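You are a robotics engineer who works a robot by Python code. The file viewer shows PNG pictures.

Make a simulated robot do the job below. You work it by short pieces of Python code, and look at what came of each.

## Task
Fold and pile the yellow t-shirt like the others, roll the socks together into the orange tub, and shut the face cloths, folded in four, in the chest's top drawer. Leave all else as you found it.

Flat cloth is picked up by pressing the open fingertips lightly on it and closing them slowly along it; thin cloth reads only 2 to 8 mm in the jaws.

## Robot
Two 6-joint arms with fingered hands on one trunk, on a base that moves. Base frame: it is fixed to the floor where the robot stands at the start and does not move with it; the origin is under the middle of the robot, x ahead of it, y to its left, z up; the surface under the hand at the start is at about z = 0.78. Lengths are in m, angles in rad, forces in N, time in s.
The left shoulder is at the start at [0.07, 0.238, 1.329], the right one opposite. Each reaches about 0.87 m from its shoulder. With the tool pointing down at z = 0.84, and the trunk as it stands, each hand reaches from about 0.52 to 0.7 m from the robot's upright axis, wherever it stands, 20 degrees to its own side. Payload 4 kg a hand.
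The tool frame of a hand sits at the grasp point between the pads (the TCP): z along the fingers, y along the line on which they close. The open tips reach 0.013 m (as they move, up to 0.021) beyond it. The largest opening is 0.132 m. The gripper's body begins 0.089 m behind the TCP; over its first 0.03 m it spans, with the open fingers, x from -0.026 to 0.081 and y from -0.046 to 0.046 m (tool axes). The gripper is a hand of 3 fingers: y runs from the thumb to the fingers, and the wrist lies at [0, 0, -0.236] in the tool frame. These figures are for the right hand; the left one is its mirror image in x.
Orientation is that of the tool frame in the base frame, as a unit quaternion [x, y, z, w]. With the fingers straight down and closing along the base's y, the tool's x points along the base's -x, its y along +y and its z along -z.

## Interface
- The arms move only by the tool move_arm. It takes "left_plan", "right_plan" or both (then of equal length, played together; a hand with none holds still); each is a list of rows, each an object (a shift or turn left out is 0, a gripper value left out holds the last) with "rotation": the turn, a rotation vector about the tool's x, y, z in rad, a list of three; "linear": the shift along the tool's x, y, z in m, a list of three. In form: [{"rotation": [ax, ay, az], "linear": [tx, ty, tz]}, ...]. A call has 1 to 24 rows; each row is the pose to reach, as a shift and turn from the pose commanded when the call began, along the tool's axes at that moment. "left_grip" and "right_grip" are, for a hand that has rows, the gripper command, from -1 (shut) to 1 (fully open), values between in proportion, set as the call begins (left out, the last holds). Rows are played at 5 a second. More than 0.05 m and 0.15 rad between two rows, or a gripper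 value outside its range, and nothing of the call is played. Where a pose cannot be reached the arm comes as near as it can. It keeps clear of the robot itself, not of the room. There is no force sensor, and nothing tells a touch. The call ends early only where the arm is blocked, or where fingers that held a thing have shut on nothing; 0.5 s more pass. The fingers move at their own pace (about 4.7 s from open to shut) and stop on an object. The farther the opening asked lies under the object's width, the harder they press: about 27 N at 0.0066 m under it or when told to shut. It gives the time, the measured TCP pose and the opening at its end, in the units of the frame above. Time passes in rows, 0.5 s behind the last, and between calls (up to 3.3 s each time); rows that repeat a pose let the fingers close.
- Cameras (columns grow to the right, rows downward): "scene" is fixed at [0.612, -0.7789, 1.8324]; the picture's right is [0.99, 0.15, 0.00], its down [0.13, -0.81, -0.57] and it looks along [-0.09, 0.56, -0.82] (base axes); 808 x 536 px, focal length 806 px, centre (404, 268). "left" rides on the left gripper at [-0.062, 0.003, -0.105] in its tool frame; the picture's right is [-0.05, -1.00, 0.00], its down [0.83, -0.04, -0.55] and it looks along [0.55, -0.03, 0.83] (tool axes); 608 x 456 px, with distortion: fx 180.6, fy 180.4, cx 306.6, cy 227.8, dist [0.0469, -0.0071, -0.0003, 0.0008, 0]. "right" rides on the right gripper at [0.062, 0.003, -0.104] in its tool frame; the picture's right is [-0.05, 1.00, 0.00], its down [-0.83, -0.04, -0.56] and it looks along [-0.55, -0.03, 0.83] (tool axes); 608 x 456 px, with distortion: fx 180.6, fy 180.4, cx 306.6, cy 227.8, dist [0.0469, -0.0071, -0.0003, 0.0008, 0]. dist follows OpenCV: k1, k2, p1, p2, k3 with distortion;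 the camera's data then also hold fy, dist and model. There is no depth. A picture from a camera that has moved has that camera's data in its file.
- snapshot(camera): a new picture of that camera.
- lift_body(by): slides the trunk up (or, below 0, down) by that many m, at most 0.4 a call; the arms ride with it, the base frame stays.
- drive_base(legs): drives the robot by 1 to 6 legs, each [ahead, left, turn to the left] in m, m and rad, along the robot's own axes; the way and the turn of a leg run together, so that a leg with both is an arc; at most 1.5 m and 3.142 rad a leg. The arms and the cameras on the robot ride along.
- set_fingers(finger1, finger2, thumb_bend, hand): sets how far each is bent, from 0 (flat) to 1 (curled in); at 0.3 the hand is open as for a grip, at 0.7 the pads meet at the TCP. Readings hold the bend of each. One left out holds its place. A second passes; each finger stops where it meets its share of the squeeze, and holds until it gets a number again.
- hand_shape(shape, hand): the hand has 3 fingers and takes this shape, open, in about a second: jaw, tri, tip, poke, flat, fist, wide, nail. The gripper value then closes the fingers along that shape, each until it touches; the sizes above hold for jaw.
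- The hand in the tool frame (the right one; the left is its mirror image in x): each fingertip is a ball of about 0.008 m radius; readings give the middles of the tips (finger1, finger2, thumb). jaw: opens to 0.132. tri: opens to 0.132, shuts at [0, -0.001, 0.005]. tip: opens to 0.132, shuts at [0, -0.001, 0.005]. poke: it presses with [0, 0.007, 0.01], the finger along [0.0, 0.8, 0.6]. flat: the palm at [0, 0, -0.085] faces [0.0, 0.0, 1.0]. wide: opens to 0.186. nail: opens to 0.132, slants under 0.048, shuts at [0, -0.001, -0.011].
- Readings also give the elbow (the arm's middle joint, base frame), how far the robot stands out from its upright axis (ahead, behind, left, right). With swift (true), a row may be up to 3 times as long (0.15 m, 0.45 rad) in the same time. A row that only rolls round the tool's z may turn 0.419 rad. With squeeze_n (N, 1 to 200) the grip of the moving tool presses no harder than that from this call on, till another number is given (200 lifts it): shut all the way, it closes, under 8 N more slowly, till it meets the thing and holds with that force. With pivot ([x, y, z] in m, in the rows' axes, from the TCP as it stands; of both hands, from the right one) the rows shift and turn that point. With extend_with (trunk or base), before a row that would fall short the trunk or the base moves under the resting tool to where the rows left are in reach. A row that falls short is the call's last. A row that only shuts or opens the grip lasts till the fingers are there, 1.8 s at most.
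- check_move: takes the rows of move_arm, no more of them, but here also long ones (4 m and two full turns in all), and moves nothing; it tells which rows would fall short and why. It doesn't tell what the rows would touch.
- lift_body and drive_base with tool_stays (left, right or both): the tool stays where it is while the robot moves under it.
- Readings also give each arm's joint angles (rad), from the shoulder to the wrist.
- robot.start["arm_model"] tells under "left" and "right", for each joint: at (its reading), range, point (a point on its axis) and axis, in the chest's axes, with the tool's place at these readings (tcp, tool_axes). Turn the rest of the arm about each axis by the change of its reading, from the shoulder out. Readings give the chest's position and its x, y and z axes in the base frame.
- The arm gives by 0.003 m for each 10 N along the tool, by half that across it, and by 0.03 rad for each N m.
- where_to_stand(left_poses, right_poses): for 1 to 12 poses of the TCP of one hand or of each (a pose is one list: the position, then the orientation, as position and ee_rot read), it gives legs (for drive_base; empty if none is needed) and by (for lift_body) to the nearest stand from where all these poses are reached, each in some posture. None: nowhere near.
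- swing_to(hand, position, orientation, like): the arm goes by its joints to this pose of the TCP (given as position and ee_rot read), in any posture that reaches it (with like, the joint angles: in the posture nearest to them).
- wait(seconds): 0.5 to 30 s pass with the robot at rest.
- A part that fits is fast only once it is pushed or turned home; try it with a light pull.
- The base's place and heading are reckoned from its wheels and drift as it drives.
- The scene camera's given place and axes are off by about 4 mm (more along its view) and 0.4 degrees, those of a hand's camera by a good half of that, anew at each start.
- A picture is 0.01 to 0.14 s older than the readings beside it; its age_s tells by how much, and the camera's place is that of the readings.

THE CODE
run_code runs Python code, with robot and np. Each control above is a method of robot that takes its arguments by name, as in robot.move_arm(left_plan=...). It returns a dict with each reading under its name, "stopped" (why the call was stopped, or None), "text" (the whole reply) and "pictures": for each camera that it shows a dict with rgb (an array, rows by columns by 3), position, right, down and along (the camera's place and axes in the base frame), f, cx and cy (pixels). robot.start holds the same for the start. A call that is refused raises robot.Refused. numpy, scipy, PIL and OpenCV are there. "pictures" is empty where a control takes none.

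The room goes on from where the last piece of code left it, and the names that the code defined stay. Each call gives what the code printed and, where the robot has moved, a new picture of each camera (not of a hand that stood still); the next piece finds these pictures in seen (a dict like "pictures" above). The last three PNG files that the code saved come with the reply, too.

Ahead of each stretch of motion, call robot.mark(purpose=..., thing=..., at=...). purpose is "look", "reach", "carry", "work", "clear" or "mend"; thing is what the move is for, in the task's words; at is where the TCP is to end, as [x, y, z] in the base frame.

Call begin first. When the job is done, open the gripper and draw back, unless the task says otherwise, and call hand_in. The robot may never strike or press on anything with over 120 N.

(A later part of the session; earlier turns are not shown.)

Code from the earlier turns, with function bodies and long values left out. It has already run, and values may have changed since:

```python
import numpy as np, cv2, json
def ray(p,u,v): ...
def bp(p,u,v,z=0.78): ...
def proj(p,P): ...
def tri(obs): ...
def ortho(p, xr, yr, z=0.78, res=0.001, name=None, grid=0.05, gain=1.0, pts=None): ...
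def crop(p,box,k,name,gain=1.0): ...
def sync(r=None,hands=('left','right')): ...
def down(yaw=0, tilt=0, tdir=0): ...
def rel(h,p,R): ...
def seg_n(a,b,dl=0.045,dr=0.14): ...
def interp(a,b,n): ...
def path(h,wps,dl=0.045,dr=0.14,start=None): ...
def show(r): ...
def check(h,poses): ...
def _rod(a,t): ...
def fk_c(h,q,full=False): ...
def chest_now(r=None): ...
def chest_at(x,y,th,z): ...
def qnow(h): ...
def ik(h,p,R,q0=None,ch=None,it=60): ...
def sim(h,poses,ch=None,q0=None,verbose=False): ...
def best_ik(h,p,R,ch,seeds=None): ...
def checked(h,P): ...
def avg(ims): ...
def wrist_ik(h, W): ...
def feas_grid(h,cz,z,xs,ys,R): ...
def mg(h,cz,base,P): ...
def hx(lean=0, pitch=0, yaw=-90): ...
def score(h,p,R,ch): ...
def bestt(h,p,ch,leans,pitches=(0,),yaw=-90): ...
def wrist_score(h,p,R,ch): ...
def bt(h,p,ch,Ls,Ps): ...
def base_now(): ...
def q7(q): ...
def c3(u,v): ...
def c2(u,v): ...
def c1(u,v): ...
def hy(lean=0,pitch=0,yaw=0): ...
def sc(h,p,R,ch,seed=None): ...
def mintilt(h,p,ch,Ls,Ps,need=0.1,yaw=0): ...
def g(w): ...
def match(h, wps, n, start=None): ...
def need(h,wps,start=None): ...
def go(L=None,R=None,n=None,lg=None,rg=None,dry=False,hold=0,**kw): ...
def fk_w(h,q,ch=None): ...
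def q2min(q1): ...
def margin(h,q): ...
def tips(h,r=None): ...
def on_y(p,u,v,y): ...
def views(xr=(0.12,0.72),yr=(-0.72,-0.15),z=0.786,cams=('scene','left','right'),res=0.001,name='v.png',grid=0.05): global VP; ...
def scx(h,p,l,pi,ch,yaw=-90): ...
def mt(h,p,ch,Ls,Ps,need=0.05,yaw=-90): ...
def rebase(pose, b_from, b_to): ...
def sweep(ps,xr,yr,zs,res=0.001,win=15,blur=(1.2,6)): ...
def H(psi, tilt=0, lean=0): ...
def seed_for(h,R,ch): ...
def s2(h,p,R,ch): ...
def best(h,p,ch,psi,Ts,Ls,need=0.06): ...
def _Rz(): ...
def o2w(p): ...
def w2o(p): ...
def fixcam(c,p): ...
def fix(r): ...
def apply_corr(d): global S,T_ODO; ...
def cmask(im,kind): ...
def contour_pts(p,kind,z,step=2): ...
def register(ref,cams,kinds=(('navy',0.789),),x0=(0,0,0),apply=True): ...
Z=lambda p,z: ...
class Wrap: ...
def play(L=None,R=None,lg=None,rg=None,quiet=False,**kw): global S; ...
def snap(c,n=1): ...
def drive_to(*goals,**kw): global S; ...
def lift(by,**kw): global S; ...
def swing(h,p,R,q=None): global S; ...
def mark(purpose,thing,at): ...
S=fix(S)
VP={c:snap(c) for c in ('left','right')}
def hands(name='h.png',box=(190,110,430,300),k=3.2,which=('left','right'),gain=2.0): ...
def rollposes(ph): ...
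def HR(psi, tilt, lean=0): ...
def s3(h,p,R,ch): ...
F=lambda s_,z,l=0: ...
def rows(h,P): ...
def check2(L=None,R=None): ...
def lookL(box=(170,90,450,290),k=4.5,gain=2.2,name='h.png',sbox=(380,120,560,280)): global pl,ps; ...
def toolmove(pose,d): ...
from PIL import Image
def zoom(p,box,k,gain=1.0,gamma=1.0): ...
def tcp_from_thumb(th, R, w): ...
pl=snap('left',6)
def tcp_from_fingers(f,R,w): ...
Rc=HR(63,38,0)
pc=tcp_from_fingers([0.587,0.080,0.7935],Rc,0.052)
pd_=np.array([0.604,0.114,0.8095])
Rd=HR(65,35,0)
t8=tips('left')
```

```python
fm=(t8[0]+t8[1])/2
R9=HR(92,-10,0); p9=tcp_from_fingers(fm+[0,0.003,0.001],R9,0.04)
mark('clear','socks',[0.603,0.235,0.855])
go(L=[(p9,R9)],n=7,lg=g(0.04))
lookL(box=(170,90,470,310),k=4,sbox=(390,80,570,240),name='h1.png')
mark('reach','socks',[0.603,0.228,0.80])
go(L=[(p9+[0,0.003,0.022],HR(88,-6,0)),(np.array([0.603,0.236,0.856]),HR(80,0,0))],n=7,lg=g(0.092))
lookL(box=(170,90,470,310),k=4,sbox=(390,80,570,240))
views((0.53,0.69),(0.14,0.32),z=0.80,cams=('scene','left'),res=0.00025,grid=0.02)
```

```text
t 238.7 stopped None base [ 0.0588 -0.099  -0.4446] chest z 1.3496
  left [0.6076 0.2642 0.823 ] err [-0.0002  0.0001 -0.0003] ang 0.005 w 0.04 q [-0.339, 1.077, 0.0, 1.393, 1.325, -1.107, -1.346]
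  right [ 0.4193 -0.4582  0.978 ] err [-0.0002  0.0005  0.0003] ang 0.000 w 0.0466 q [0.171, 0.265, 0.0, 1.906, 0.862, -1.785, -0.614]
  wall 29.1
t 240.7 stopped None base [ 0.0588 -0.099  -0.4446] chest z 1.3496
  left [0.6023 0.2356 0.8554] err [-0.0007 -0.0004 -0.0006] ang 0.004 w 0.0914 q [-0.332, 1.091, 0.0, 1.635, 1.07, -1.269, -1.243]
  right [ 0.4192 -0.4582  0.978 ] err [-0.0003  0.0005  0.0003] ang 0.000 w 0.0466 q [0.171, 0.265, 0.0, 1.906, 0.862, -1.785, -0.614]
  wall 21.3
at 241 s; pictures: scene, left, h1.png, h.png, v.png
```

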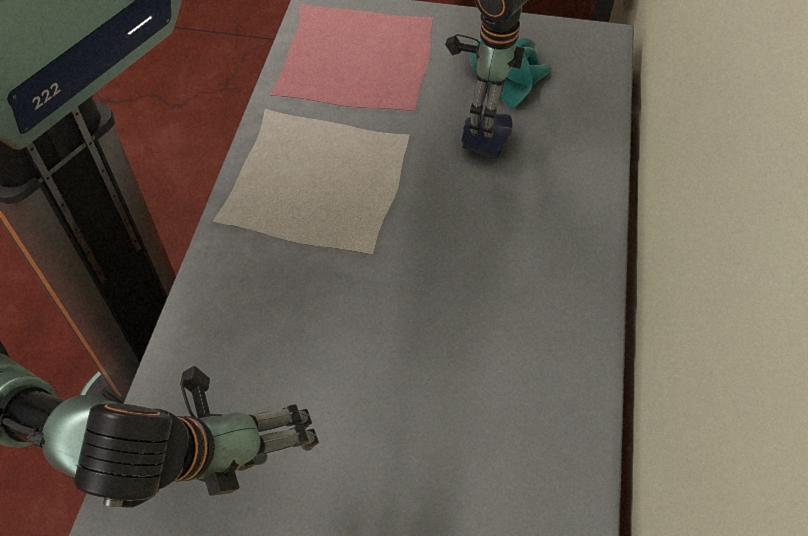

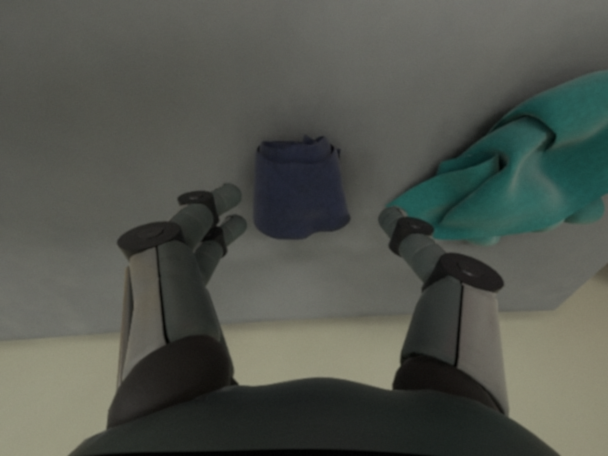

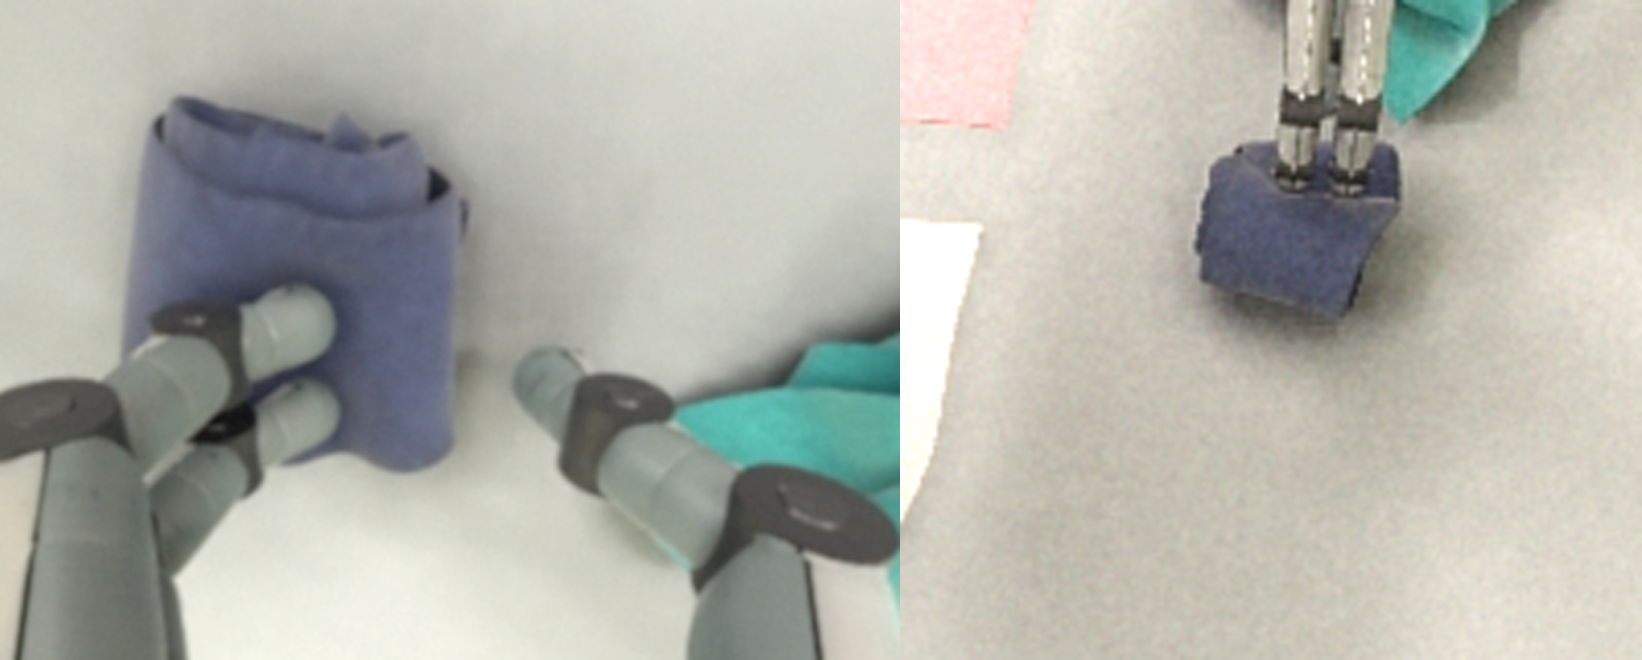

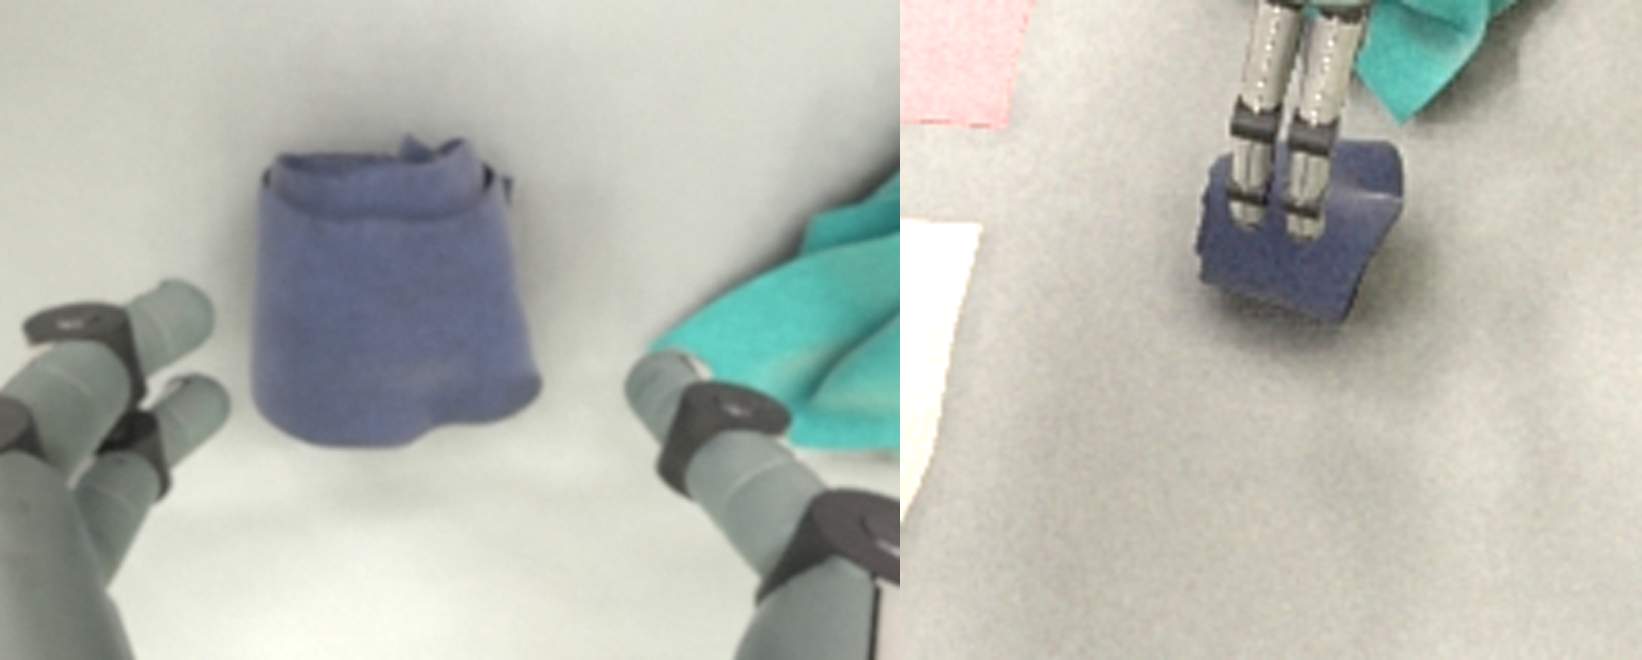

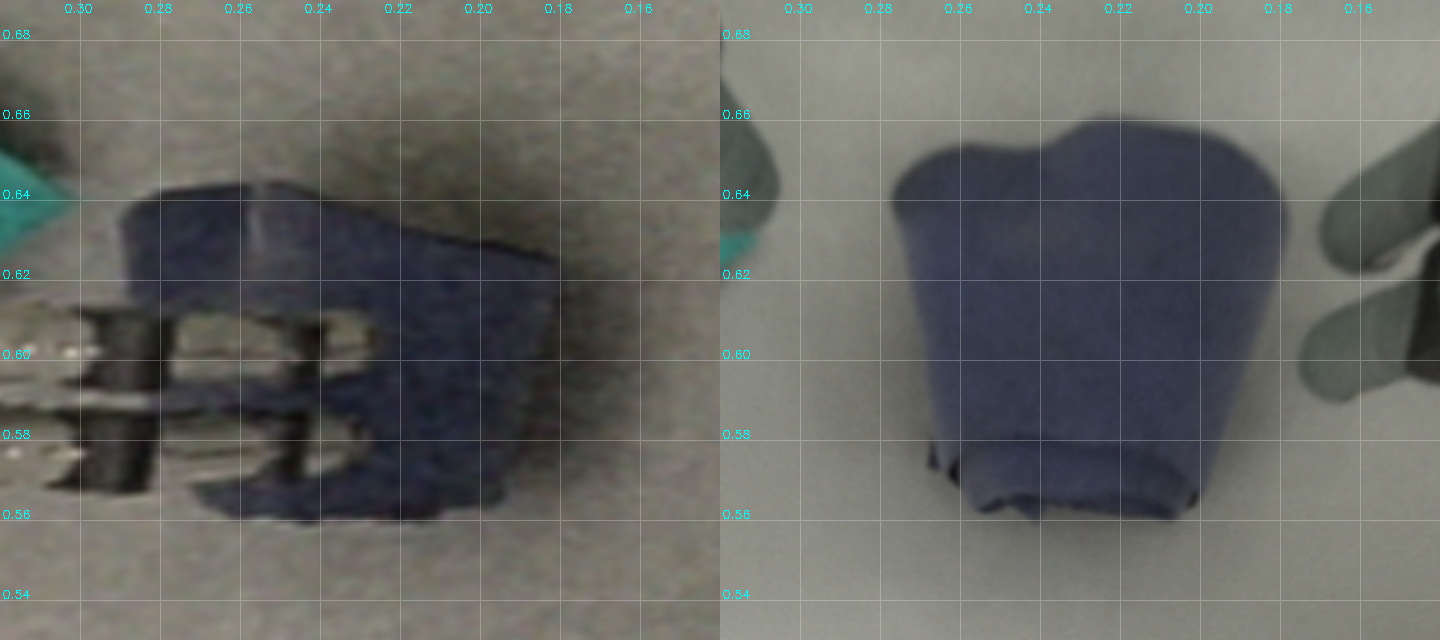

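```python
pg=np.array([0.601,0.229,0.7995]); Rg=HR(85,0,0)
mark('reach','socks',pg)
go(L=[(pg+[0,0,0.03],Rg),(pg,Rg)],n=4,lg=g(0.097))
print(tips('left'))
mark('carry','socks',[0.5,-0.96,0.82])
go(L=[(pg+[0,0.003,0.002],Rg)],n=13,lg=g(0.026),hold=1)
print(tips('left'))
lookL(box=(170,90,470,310),k=4,sbox=(390,80,570,240),name='h1.png')
go(L=[(pg+[-0.005,-0.005,0.07],Rg)],n=4)
lookL(box=(170,90,470,310),k=4,sbox=(390,50,570,210))
```

```text
t 242.7 stopped None base [ 0.0588 -0.099  -0.4446] chest z 1.3496
  left [0.6002 0.23   0.8   ] err [-0.0008  0.001   0.0005] ang 0.002 w 0.0958 q [-0.229, 0.873, 0.0, 1.492, 0.887, -1.29, -1.279]
  right [ 0.4192 -0.4583  0.978 ] err [-0.0003  0.0004  0.0003] ang 0.000 w 0.0466 q [0.171, 0.265, 0.0, 1.906, 0.862, -1.785, -0.614]
  wall 9.8
[[0.5838 0.1758 0.7951]
 [0.6072 0.1729 0.7945]
 [0.6056 0.287  0.7963]]
t 247.1 stopped None base [ 0.0588 -0.099  -0.4446] chest z 1.3496
  left [0.6001 0.2329 0.8018] err [-0.0009  0.0009  0.0003] ang 0.000 w 0.017 q [-0.237, 0.887, 0.0, 1.494, 0.901, -1.285, -1.279]
  right [ 0.4192 -0.4583  0.978 ] err [-0.0003  0.0004  0.0003] ang 0.000 w 0.0466 q [0.171, 0.265, 0.0, 1.906, 0.862, -1.785, -0.614]
  wall 66.9
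[[0.5865 0.221  0.7962]
 [0.6099 0.2189 0.7968]
 [0.6023 0.2543 0.7963]]
t 248.5 stopped None base [ 0.0588 -0.099  -0.4446] chest z 1.3496
  left [0.5952 0.2251 0.8696] err [-0.0008  0.0011  0.0001] ang 0.003 w 0.017 q [-0.382, 1.159, 0.0, 1.712, 1.108, -1.246, -1.08]
  right [ 0.4191 -0.4582  0.978 ] err [-0.0004  0.0005  0.0003] ang 0.000 w 0.0466 q [0.171, 0.265, 0.0, 1.906, 0.862, -1.785, -0.614]
  wall 20.7
at 249 s; pictures: scene, left, h1.png, h.png
```

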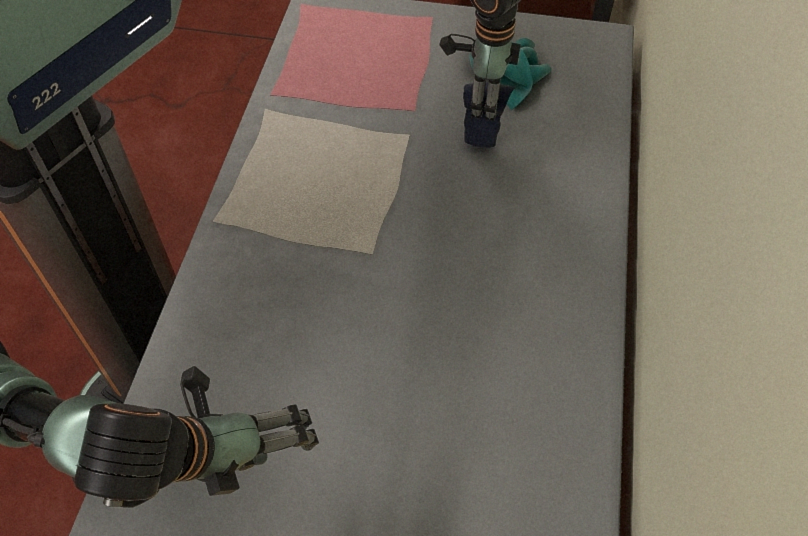

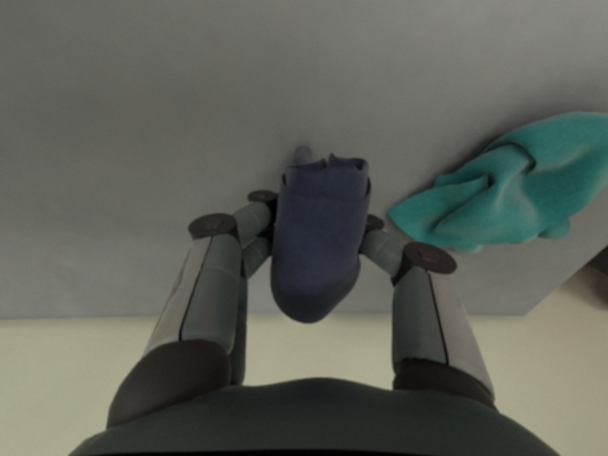

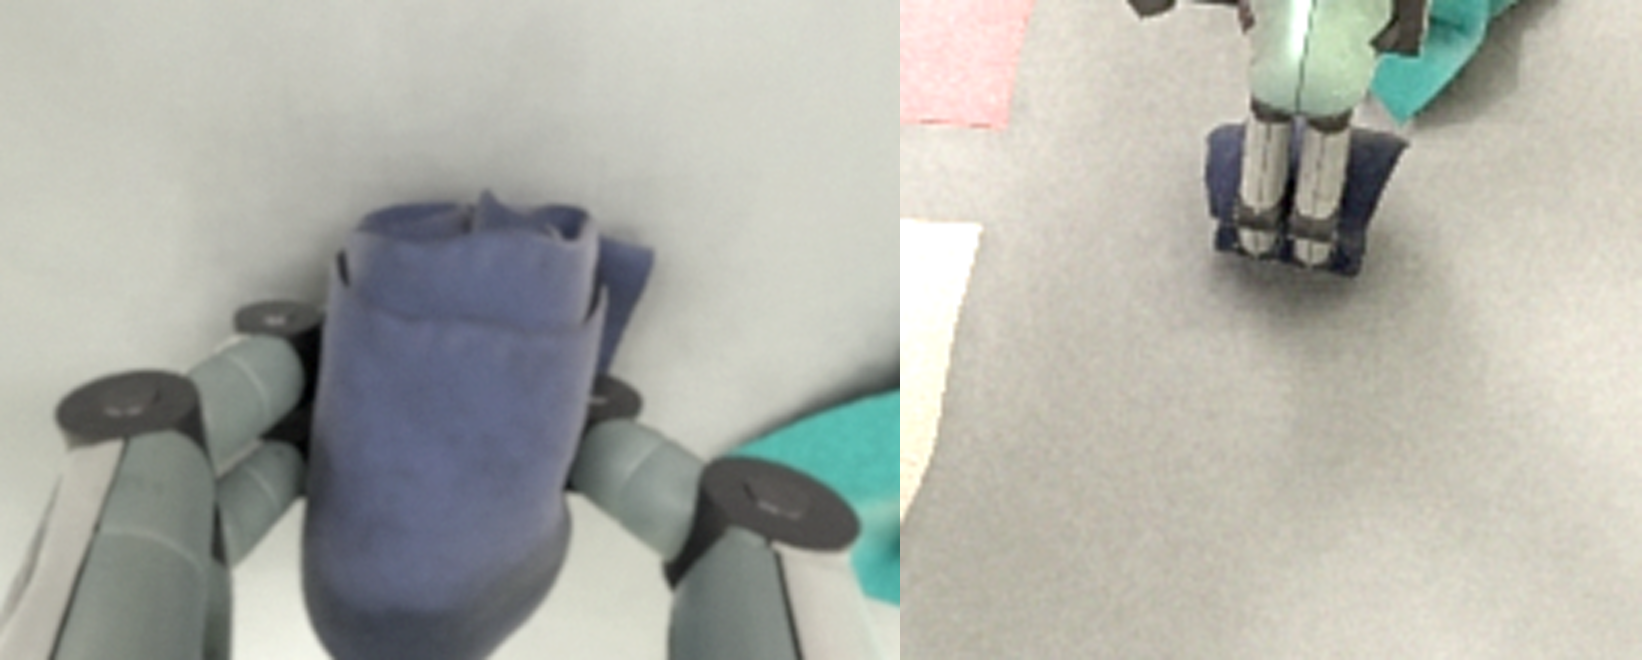

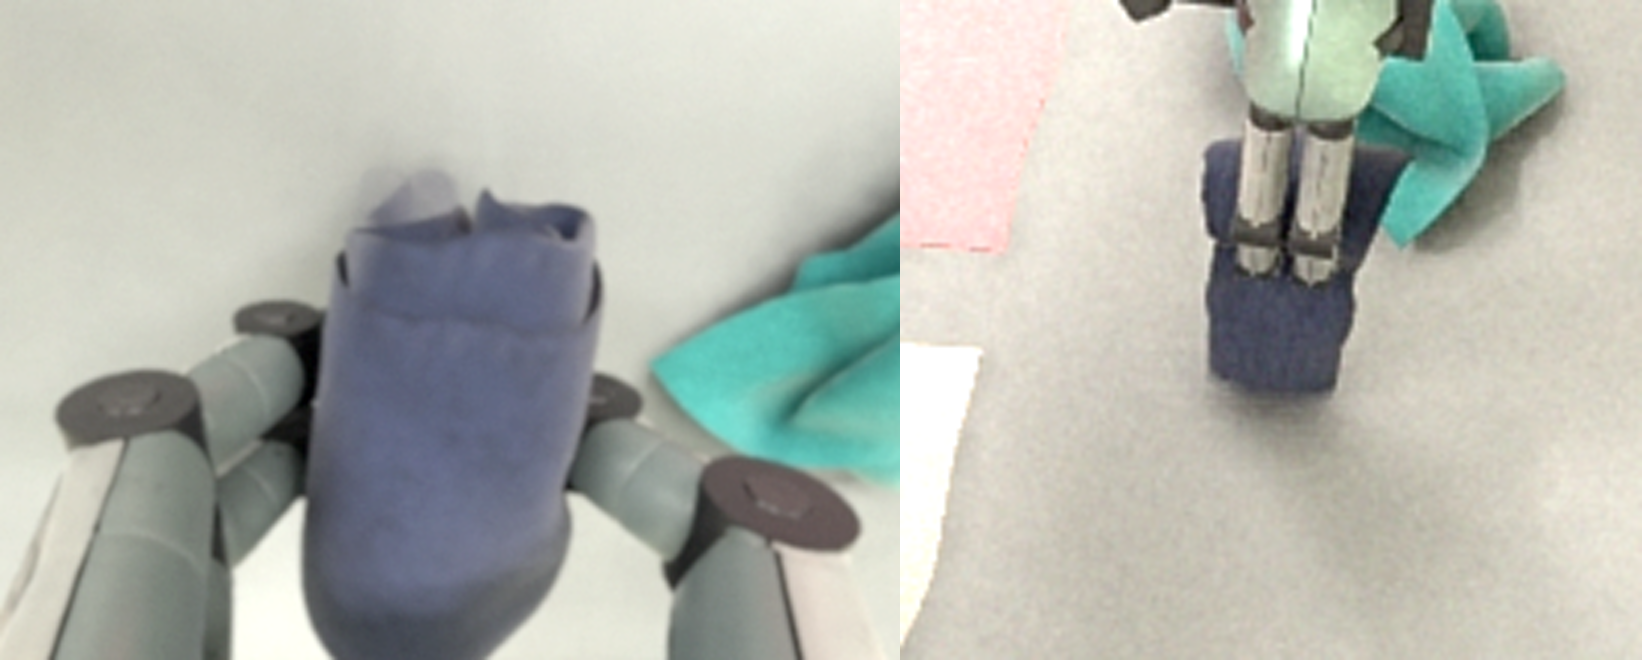

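```python
print(S['trunk travel left (down, up)'],S['stands out'],S['right_elbow'],S['left_elbow'])
b=base_now(); print(b)
def uv2w(b,u,v,z):
    c,s=np.cos(b[2]),np.sin(b[2]); return np.array([b[0]+c*u-s*v,b[1]+s*u+c*v,z])
for st in [(-0.04,-1.08,-5),(-0.02,-1.08,-8),(-0.02,-1.05,-12),(0.0,-1.08,-10),(-0.05,-1.05,-12)]:
    for cz in (1.35,1.39):
        ch=chest_at(st[0],st[1],np.radians(st[2]),cz)
        print(st,cz,[s3('left',np.array(p),HR(90,t,l),ch) for p,t,l in [((0.49,-0.92,0.885),0,0),((0.49,-0.985,0.82),0,0),((0.49,-0.985,0.82),0,8),((0.49,-0.96,0.82),0,0),((0.49,-0.96,0.97),0,0),((0.49,-0.93,0.97),0,15),((0.49,-0.93,0.97),0,-15)]])
print(HR(90,0,15).apply([0,0,1]))
```

```text
[-0.796, 0.144] [0.53, 0.26, 0.6, 0.38] [0.054, -0.442, 1.05] [0.2751, 0.388, 1.22]
[ 0.0588 -0.099  -0.4446]
(-0.04, -1.08, -5) 1.35 [0.07, -0.06, -0.1, -0.01, -0.3, -0.05, -0.95]
(-0.04, -1.08, -5) 1.39 [0.07, -0.04, -0.08, 0.01, -0.04, -0.03, -0.49]
(-0.02, -1.08, -8) 1.35 [0.1, -0.03, -0.06, 0.03, -0.52, 0.03, -1.25]
(-0.02, -1.08, -8) 1.39 [0.13, -0.02, -0.04, 0.04, -0.06, 0.04, -0.75]
(-0.02, -1.05, -12) 1.35 [0.09, -0.02, -0.06, 0.04, -0.57, 0.02, -1.33]
(-0.02, -1.05, -12) 1.39 [0.14, -0.01, -0.03, 0.05, -0.1, 0.04, -0.82]
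(0.0, -1.08, -10) 1.35 [0.08, -0.01, -0.04, 0.06, -0.68, 0.06, -1.48]
(0.0, -1.08, -10) 1.39 [0.18, 0.01, -0.01, 0.07, -0.19, 0.09, -0.94]
(-0.05, -1.05, -12) 1.35 [0.12, 0.01, -0.03, 0.06, -0.43, 0.06, -1.07]
(-0.05, -1.05, -12) 1.39 [0.15, 0.02, -0.01, 0.07, 0.01, 0.07, -0.6]
[ 0.2588 -0.     -0.9659]
at 249 s; pictures: none, as the robot has not moved
```

```python
for st in [(-0.06,-1.02,-20),(-0.07,-1.0,-25),(-0.06,-1.03,-25),(-0.07,-0.99,-28)]:
    for cz in (1.35,1.39):
        ch=chest_at(st[0],st[1],np.radians(st[2]),cz)
        print(st,cz,[s3('left',np.array(p),HR(90,t,l),ch) for p,t,l in [((0.49,-0.92,0.885),0,0),((0.49,-0.985,0.82),0,0),((0.49,-0.96,0.82),0,0),((0.49,-0.96,0.97),0,0),((0.49,-0.93,0.97),0,15),((0.49,-0.93,0.97),0,25)]])
```

```text
(-0.06, -1.02, -20) 1.35 [0.11, 0.11, 0.17, -0.55, 0.06, 0.17]
(-0.06, -1.02, -20) 1.39 [0.23, 0.11, 0.17, -0.08, 0.19, 0.17]
(-0.07, -1.0, -25) 1.35 [0.12, 0.18, 0.24, -0.54, 0.06, 0.24]
(-0.07, -1.0, -25) 1.39 [0.24, 0.18, 0.24, -0.08, 0.19, 0.27]
(-0.06, -1.03, -25) 1.35 [0.13, 0.25, 0.3, -0.58, 0.08, 0.24]
(-0.06, -1.03, -25) 1.39 [0.24, 0.24, 0.3, -0.11, 0.2, 0.38]
(-0.07, -0.99, -28) 1.35 [0.13, 0.23, 0.29, -0.55, 0.06, 0.22]
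(-0.07, -0.99, -28) 1.39 [0.24, 0.22, 0.28, -0.09, 0.18, 0.33]
at 249 s; pictures: none, as the robot has not moved
```

```python
mark('carry','socks',[0.48,-0.94,0.965])
go(L=[(np.array([0.602,0.12,0.94]),HR(88,0,12)),(np.array([0.615,-0.035,0.968]),HR(90,0,22))],n=9)
drive_to((-0.23,-0.86,-25))
hands(box=(0,0,608,456),k=1.5,gain=1.6)
```

```text
t 252.5 stopped None base [ 0.0588 -0.099  -0.4446] chest z 1.3496
  left [ 0.6144 -0.0355  0.968 ] err [-0.0006 -0.0005  0.    ] ang 0.003 w 0.017 q [0.059, 0.098, 0.0, 2.121, -0.068, -1.833, -1.148]
  right [ 0.4187 -0.4593  0.9776] err [-0.0008 -0.0006 -0.0001] ang 0.000 w 0.0466 q [0.171, 0.265, 0.0, 1.908, 0.862, -1.785, -0.614]
  wall 48.4
legs [[ 0.063 -0.812  0.008]]
t 257.0 stopped None base [-0.2194 -0.8388 -0.4126] chest z 1.3496
  left [ 0.3363 -0.7641  0.9672] err [0. 0. 0.] ang 0.000 w 0.017 q [0.058, 0.099, 0.0, 2.121, -0.066, -1.831, -1.147]
  right [ 0.1511 -1.1928  0.9782] err [0. 0. 0.] ang 0.000 w 0.0466 q [0.171, 0.265, 0.0, 1.908, 0.862, -1.785, -0.614]
at 258 s; pictures: scene, right, left, h.png
```

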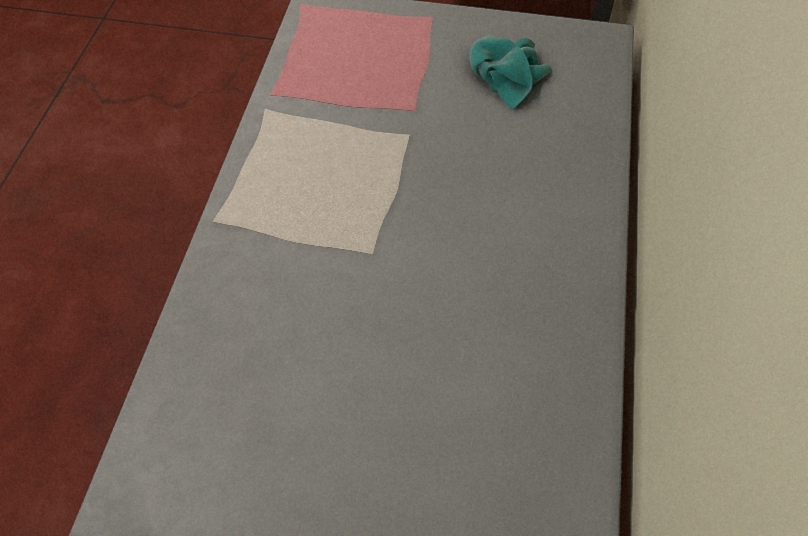

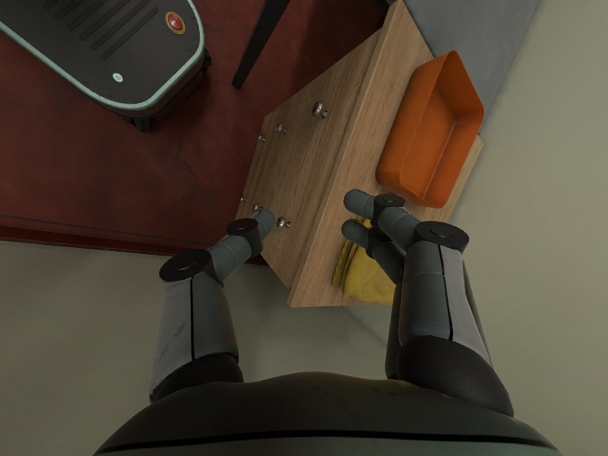

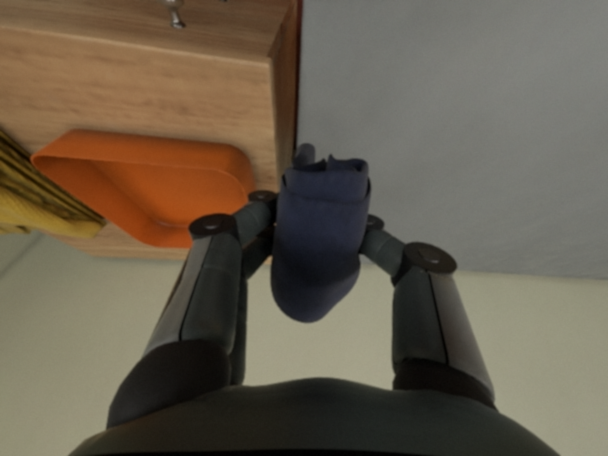

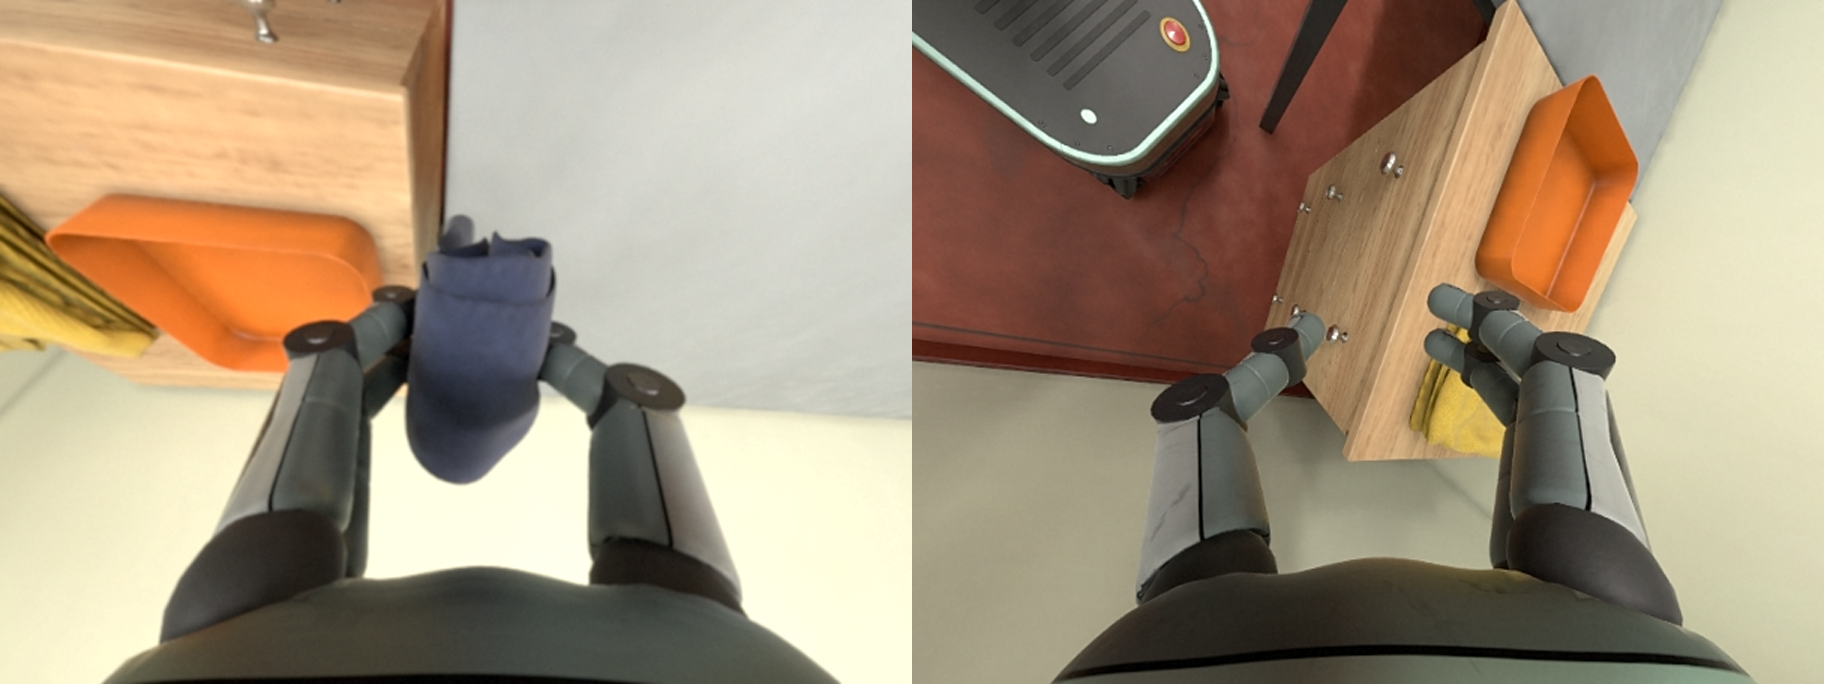

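```python
pl=snap('left',4); pr=snap('right',4)
CH1=(pl,pr)
Image.fromarray(zoom(pl,(0,0,320,270),4,1.7)).save('a.png')
Image.fromarray(zoom(pr,(215,0,500,320),4,1.6)).save('b.png')
views((0.2,0.9),(-1.5,-0.65),z=0.80,cams=('left','right'),res=0.001,grid=0.05)
```

```text
at 259 s; pictures: a.png, b.png, v.png
```

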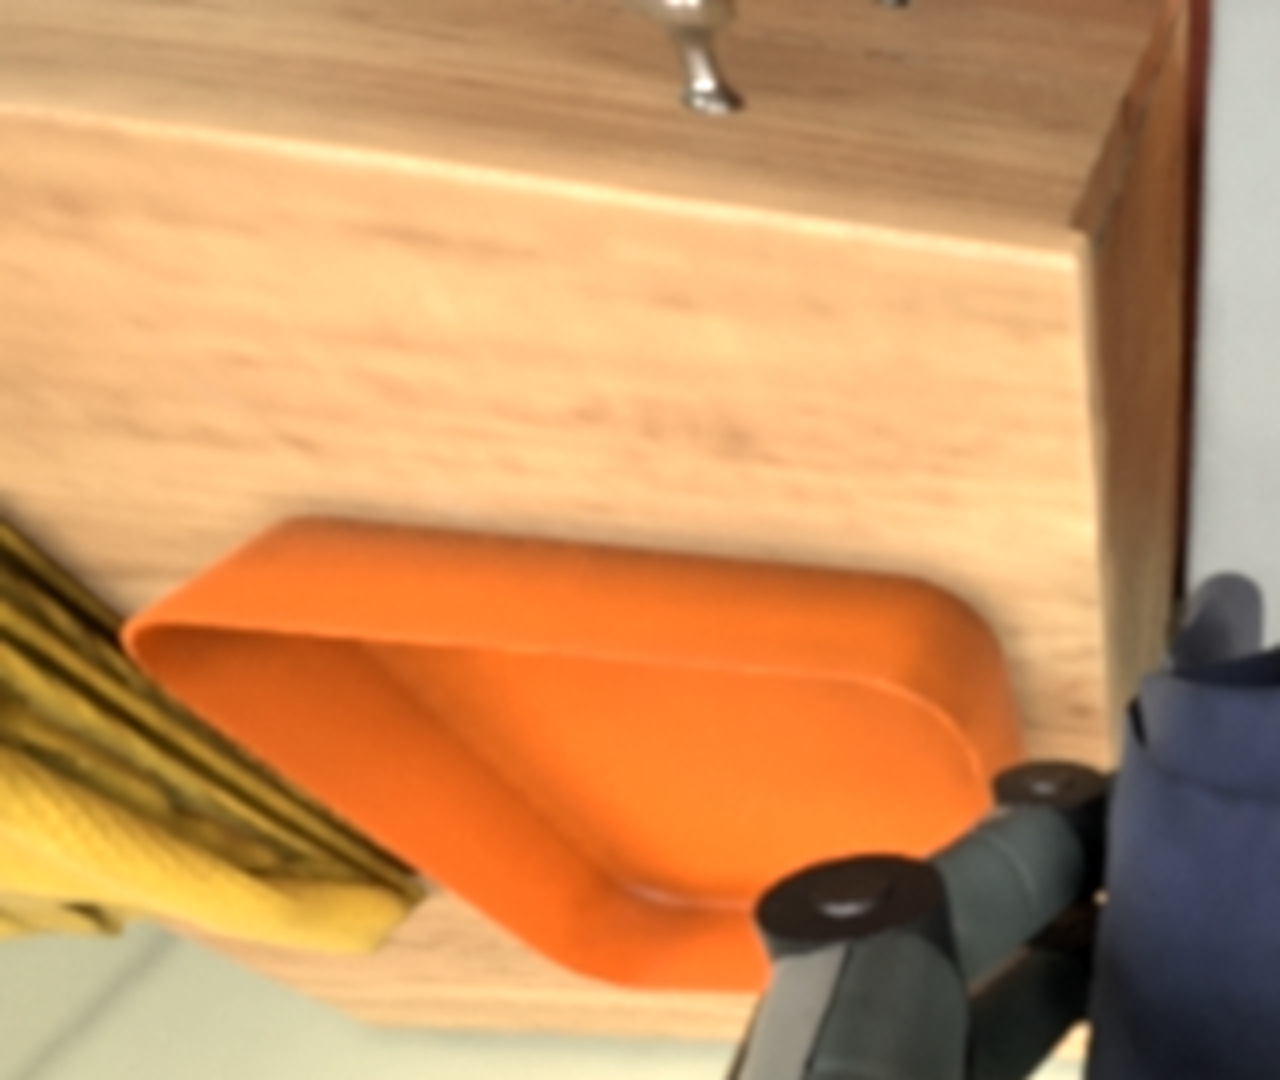

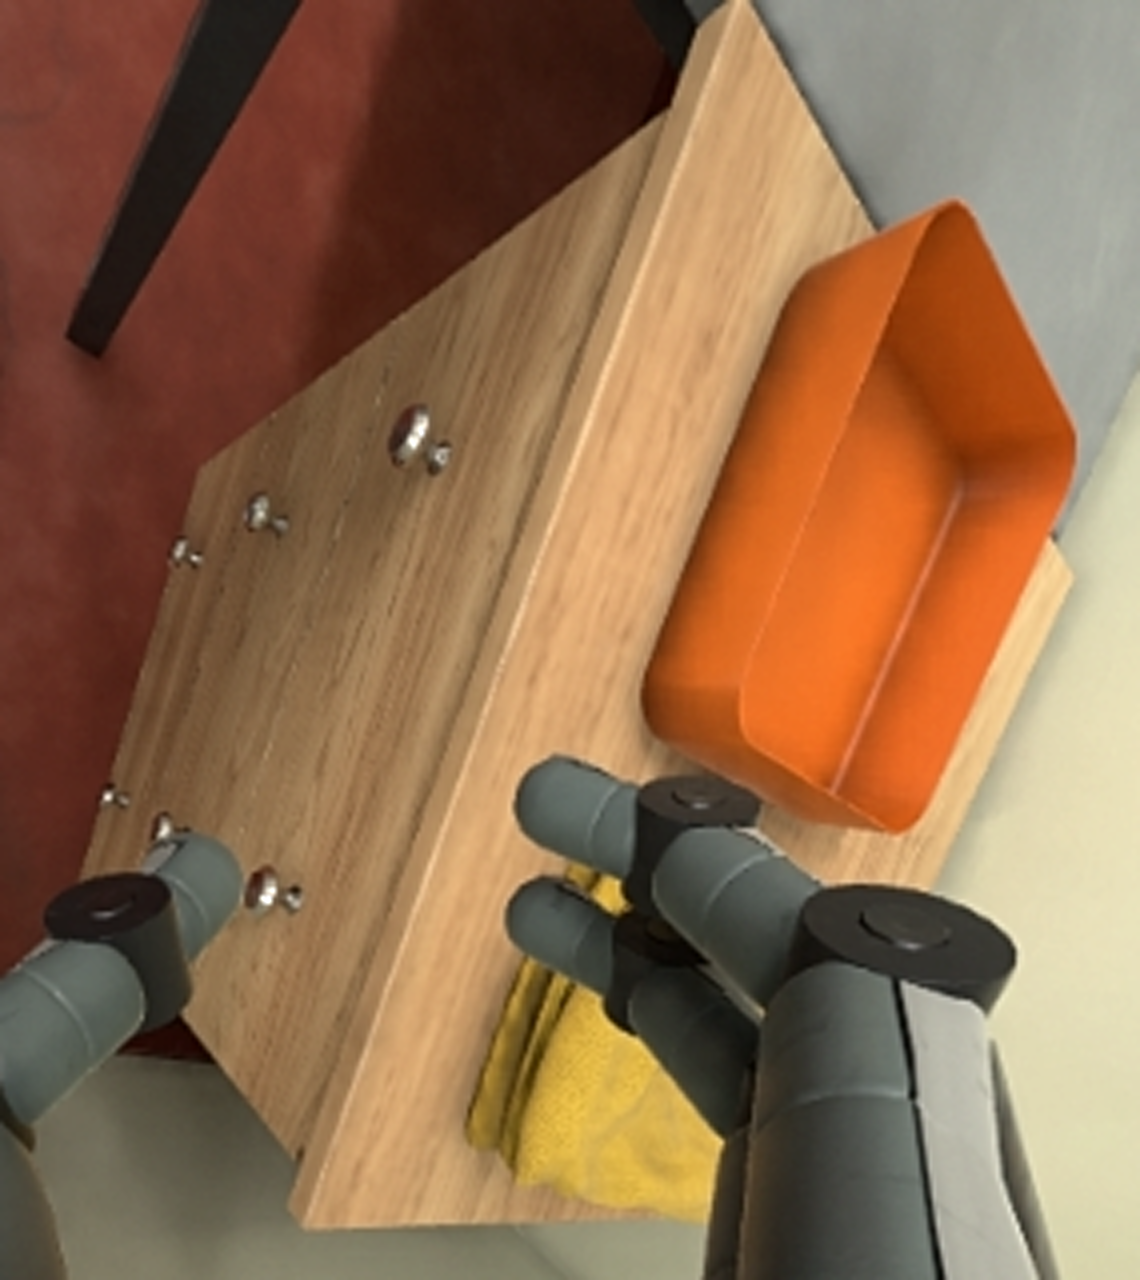

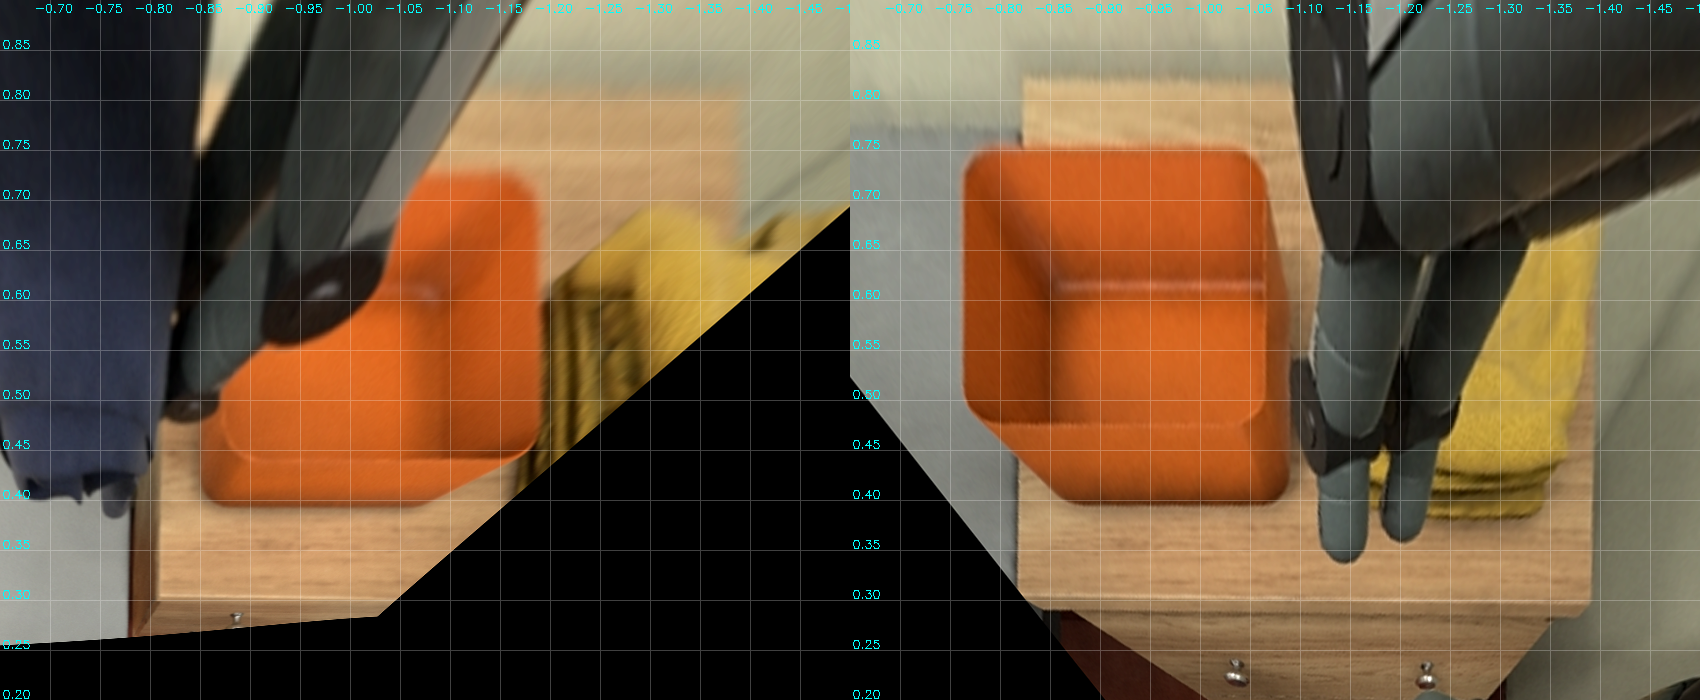

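```python
print('knob base',tri([(pl,712/4,100/4),(pr,215+440/4,457/4)]))
print('corner',tri([(pl,1078/4,265/4),(pr,215+745/4,-2/4)]))
def on_x(p,u,v,x):
    a=bp(p,u,v,0.5); o=np.array(p['position']); d=a-o; return o+d*(x-o[0])/d[0]
for nm,(u,v) in dict(k1base=(440,457),k1head=(408,435),k2base=(292,898),k2head=(260,890),m1base=(282,525),l1base=(197,558),seam=(385,380),seam2=(290,680),topedge=(668,110)).items():
    print(nm,[np.round(on_x(pr,215+u/4,v/4,x),3).tolist() for x in (0.28,0.305)])
print('leg foot',bp(pr,215+85/4,347/4,0.0))
mark('carry','socks',[0.48,-0.94,0.965])
drive_to((-0.07,-1.0,-25))
hands(box=(0,0,608,456),k=1.5,gain=1.6)
```

```text
knob base (array([ 0.3161, -0.9571,  0.6551]), [0.002563236478126471, 0.002563236478126524])
corner (array([ 0.3107, -0.8105,  0.7944]), [0.0033930133812569143, 0.0033930133812570904])
k1base [[0.28, -0.995, 0.725], [0.305, -0.971, 0.68]]
k1head [[0.28, -0.973, 0.682], [0.305, -0.946, 0.632]]
k2base [[0.28, -1.239, 0.716], [0.305, -1.245, 0.67]]
k2head [[0.28, -1.245, 0.673], [0.305, -1.252, 0.622]]
m1base [[0.28, -0.996, 0.528], [0.305, -0.972, 0.458]]
l1base [[0.28, -0.994, 0.329], [0.305, -0.969, 0.233]]
seam [[0.28, -0.928, 0.631], [0.305, -0.895, 0.574]]
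seam2 [[0.28, -1.112, 0.623], [0.305, -1.102, 0.566]]
topedge [[0.28, -0.889, 0.815], [0.305, -0.851, 0.781]]
leg foot [ 0.1777 -0.7524  0.    ]
legs [[ 0.203 -0.085 -0.024]]
t 261.5 stopped None base [-0.0702 -1.0022 -0.4326] chest z 1.3496
  left [ 0.4852 -0.9361  0.9677] err [0. 0. 0.] ang 0.000 w 0.017 q [0.058, 0.099, 0.0, 2.121, -0.066, -1.831, -1.147]
  right [ 0.2927 -1.3616  0.978 ] err [0. 0. 0.] ang 0.000 w 0.0466 q [0.169, 0.265, 0.0, 1.909, 0.862, -1.785, -0.614]
at 262 s; pictures: scene, right, left, h.png
```

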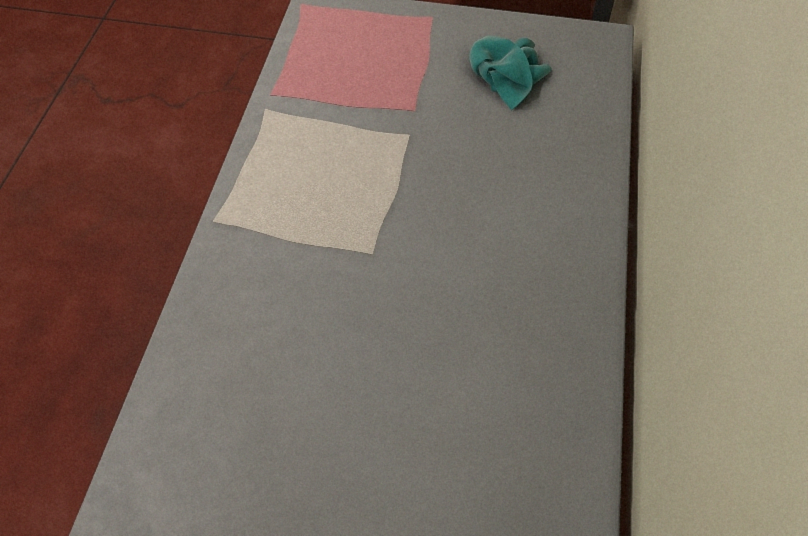

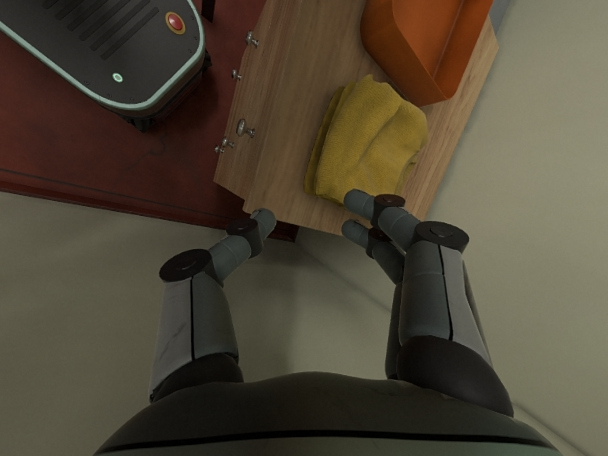

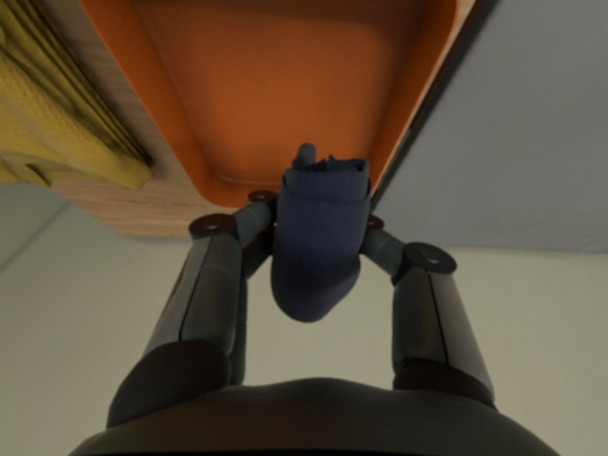

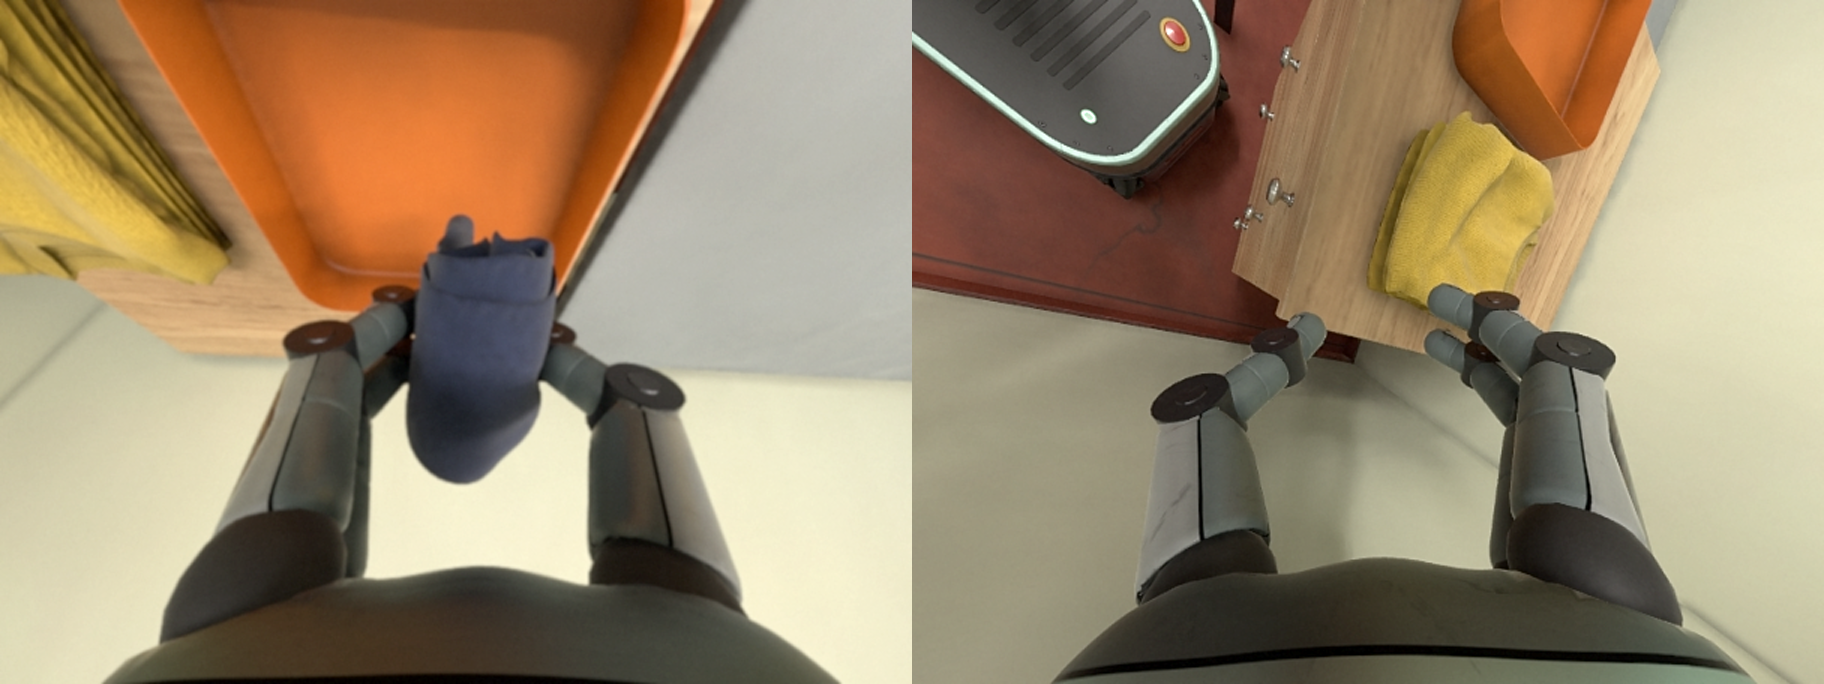

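```python
views((0.3,0.75),(-1.42,-0.75),z=0.798,cams=('left','right'),res=0.0008,grid=0.05)
CH2=(VP['left'],VP['right'])
print(VP['left']['position'],VP['right']['position'])
# chest height from two places of the right camera
print(tri([(CH1[1],215+260/4,890/4),(CH2[1],241,127)]), tri([(CH1[1],215+408/4,435/4),(CH2[1],249,38)]), tri([(CH1[1],215+305/4,1226/4),(CH2[1],253,216)]))
```

```text
[ 0.3883 -0.9389  1.0411] [ 0.225  -1.3529  1.0792]
(array([ 0.2874, -1.246 ,  0.6596]), [0.0007549888338162066, 0.0007549888338162924]) (array([ 0.2822, -1.0139,  0.6308]), [0.0609360281612579, 0.060936028161257524]) (array([ 0.3144, -1.3987,  0.785 ]), [0.0037586640445437585, 0.0037586640445436592])
at 262 s; pictures: v.png
```

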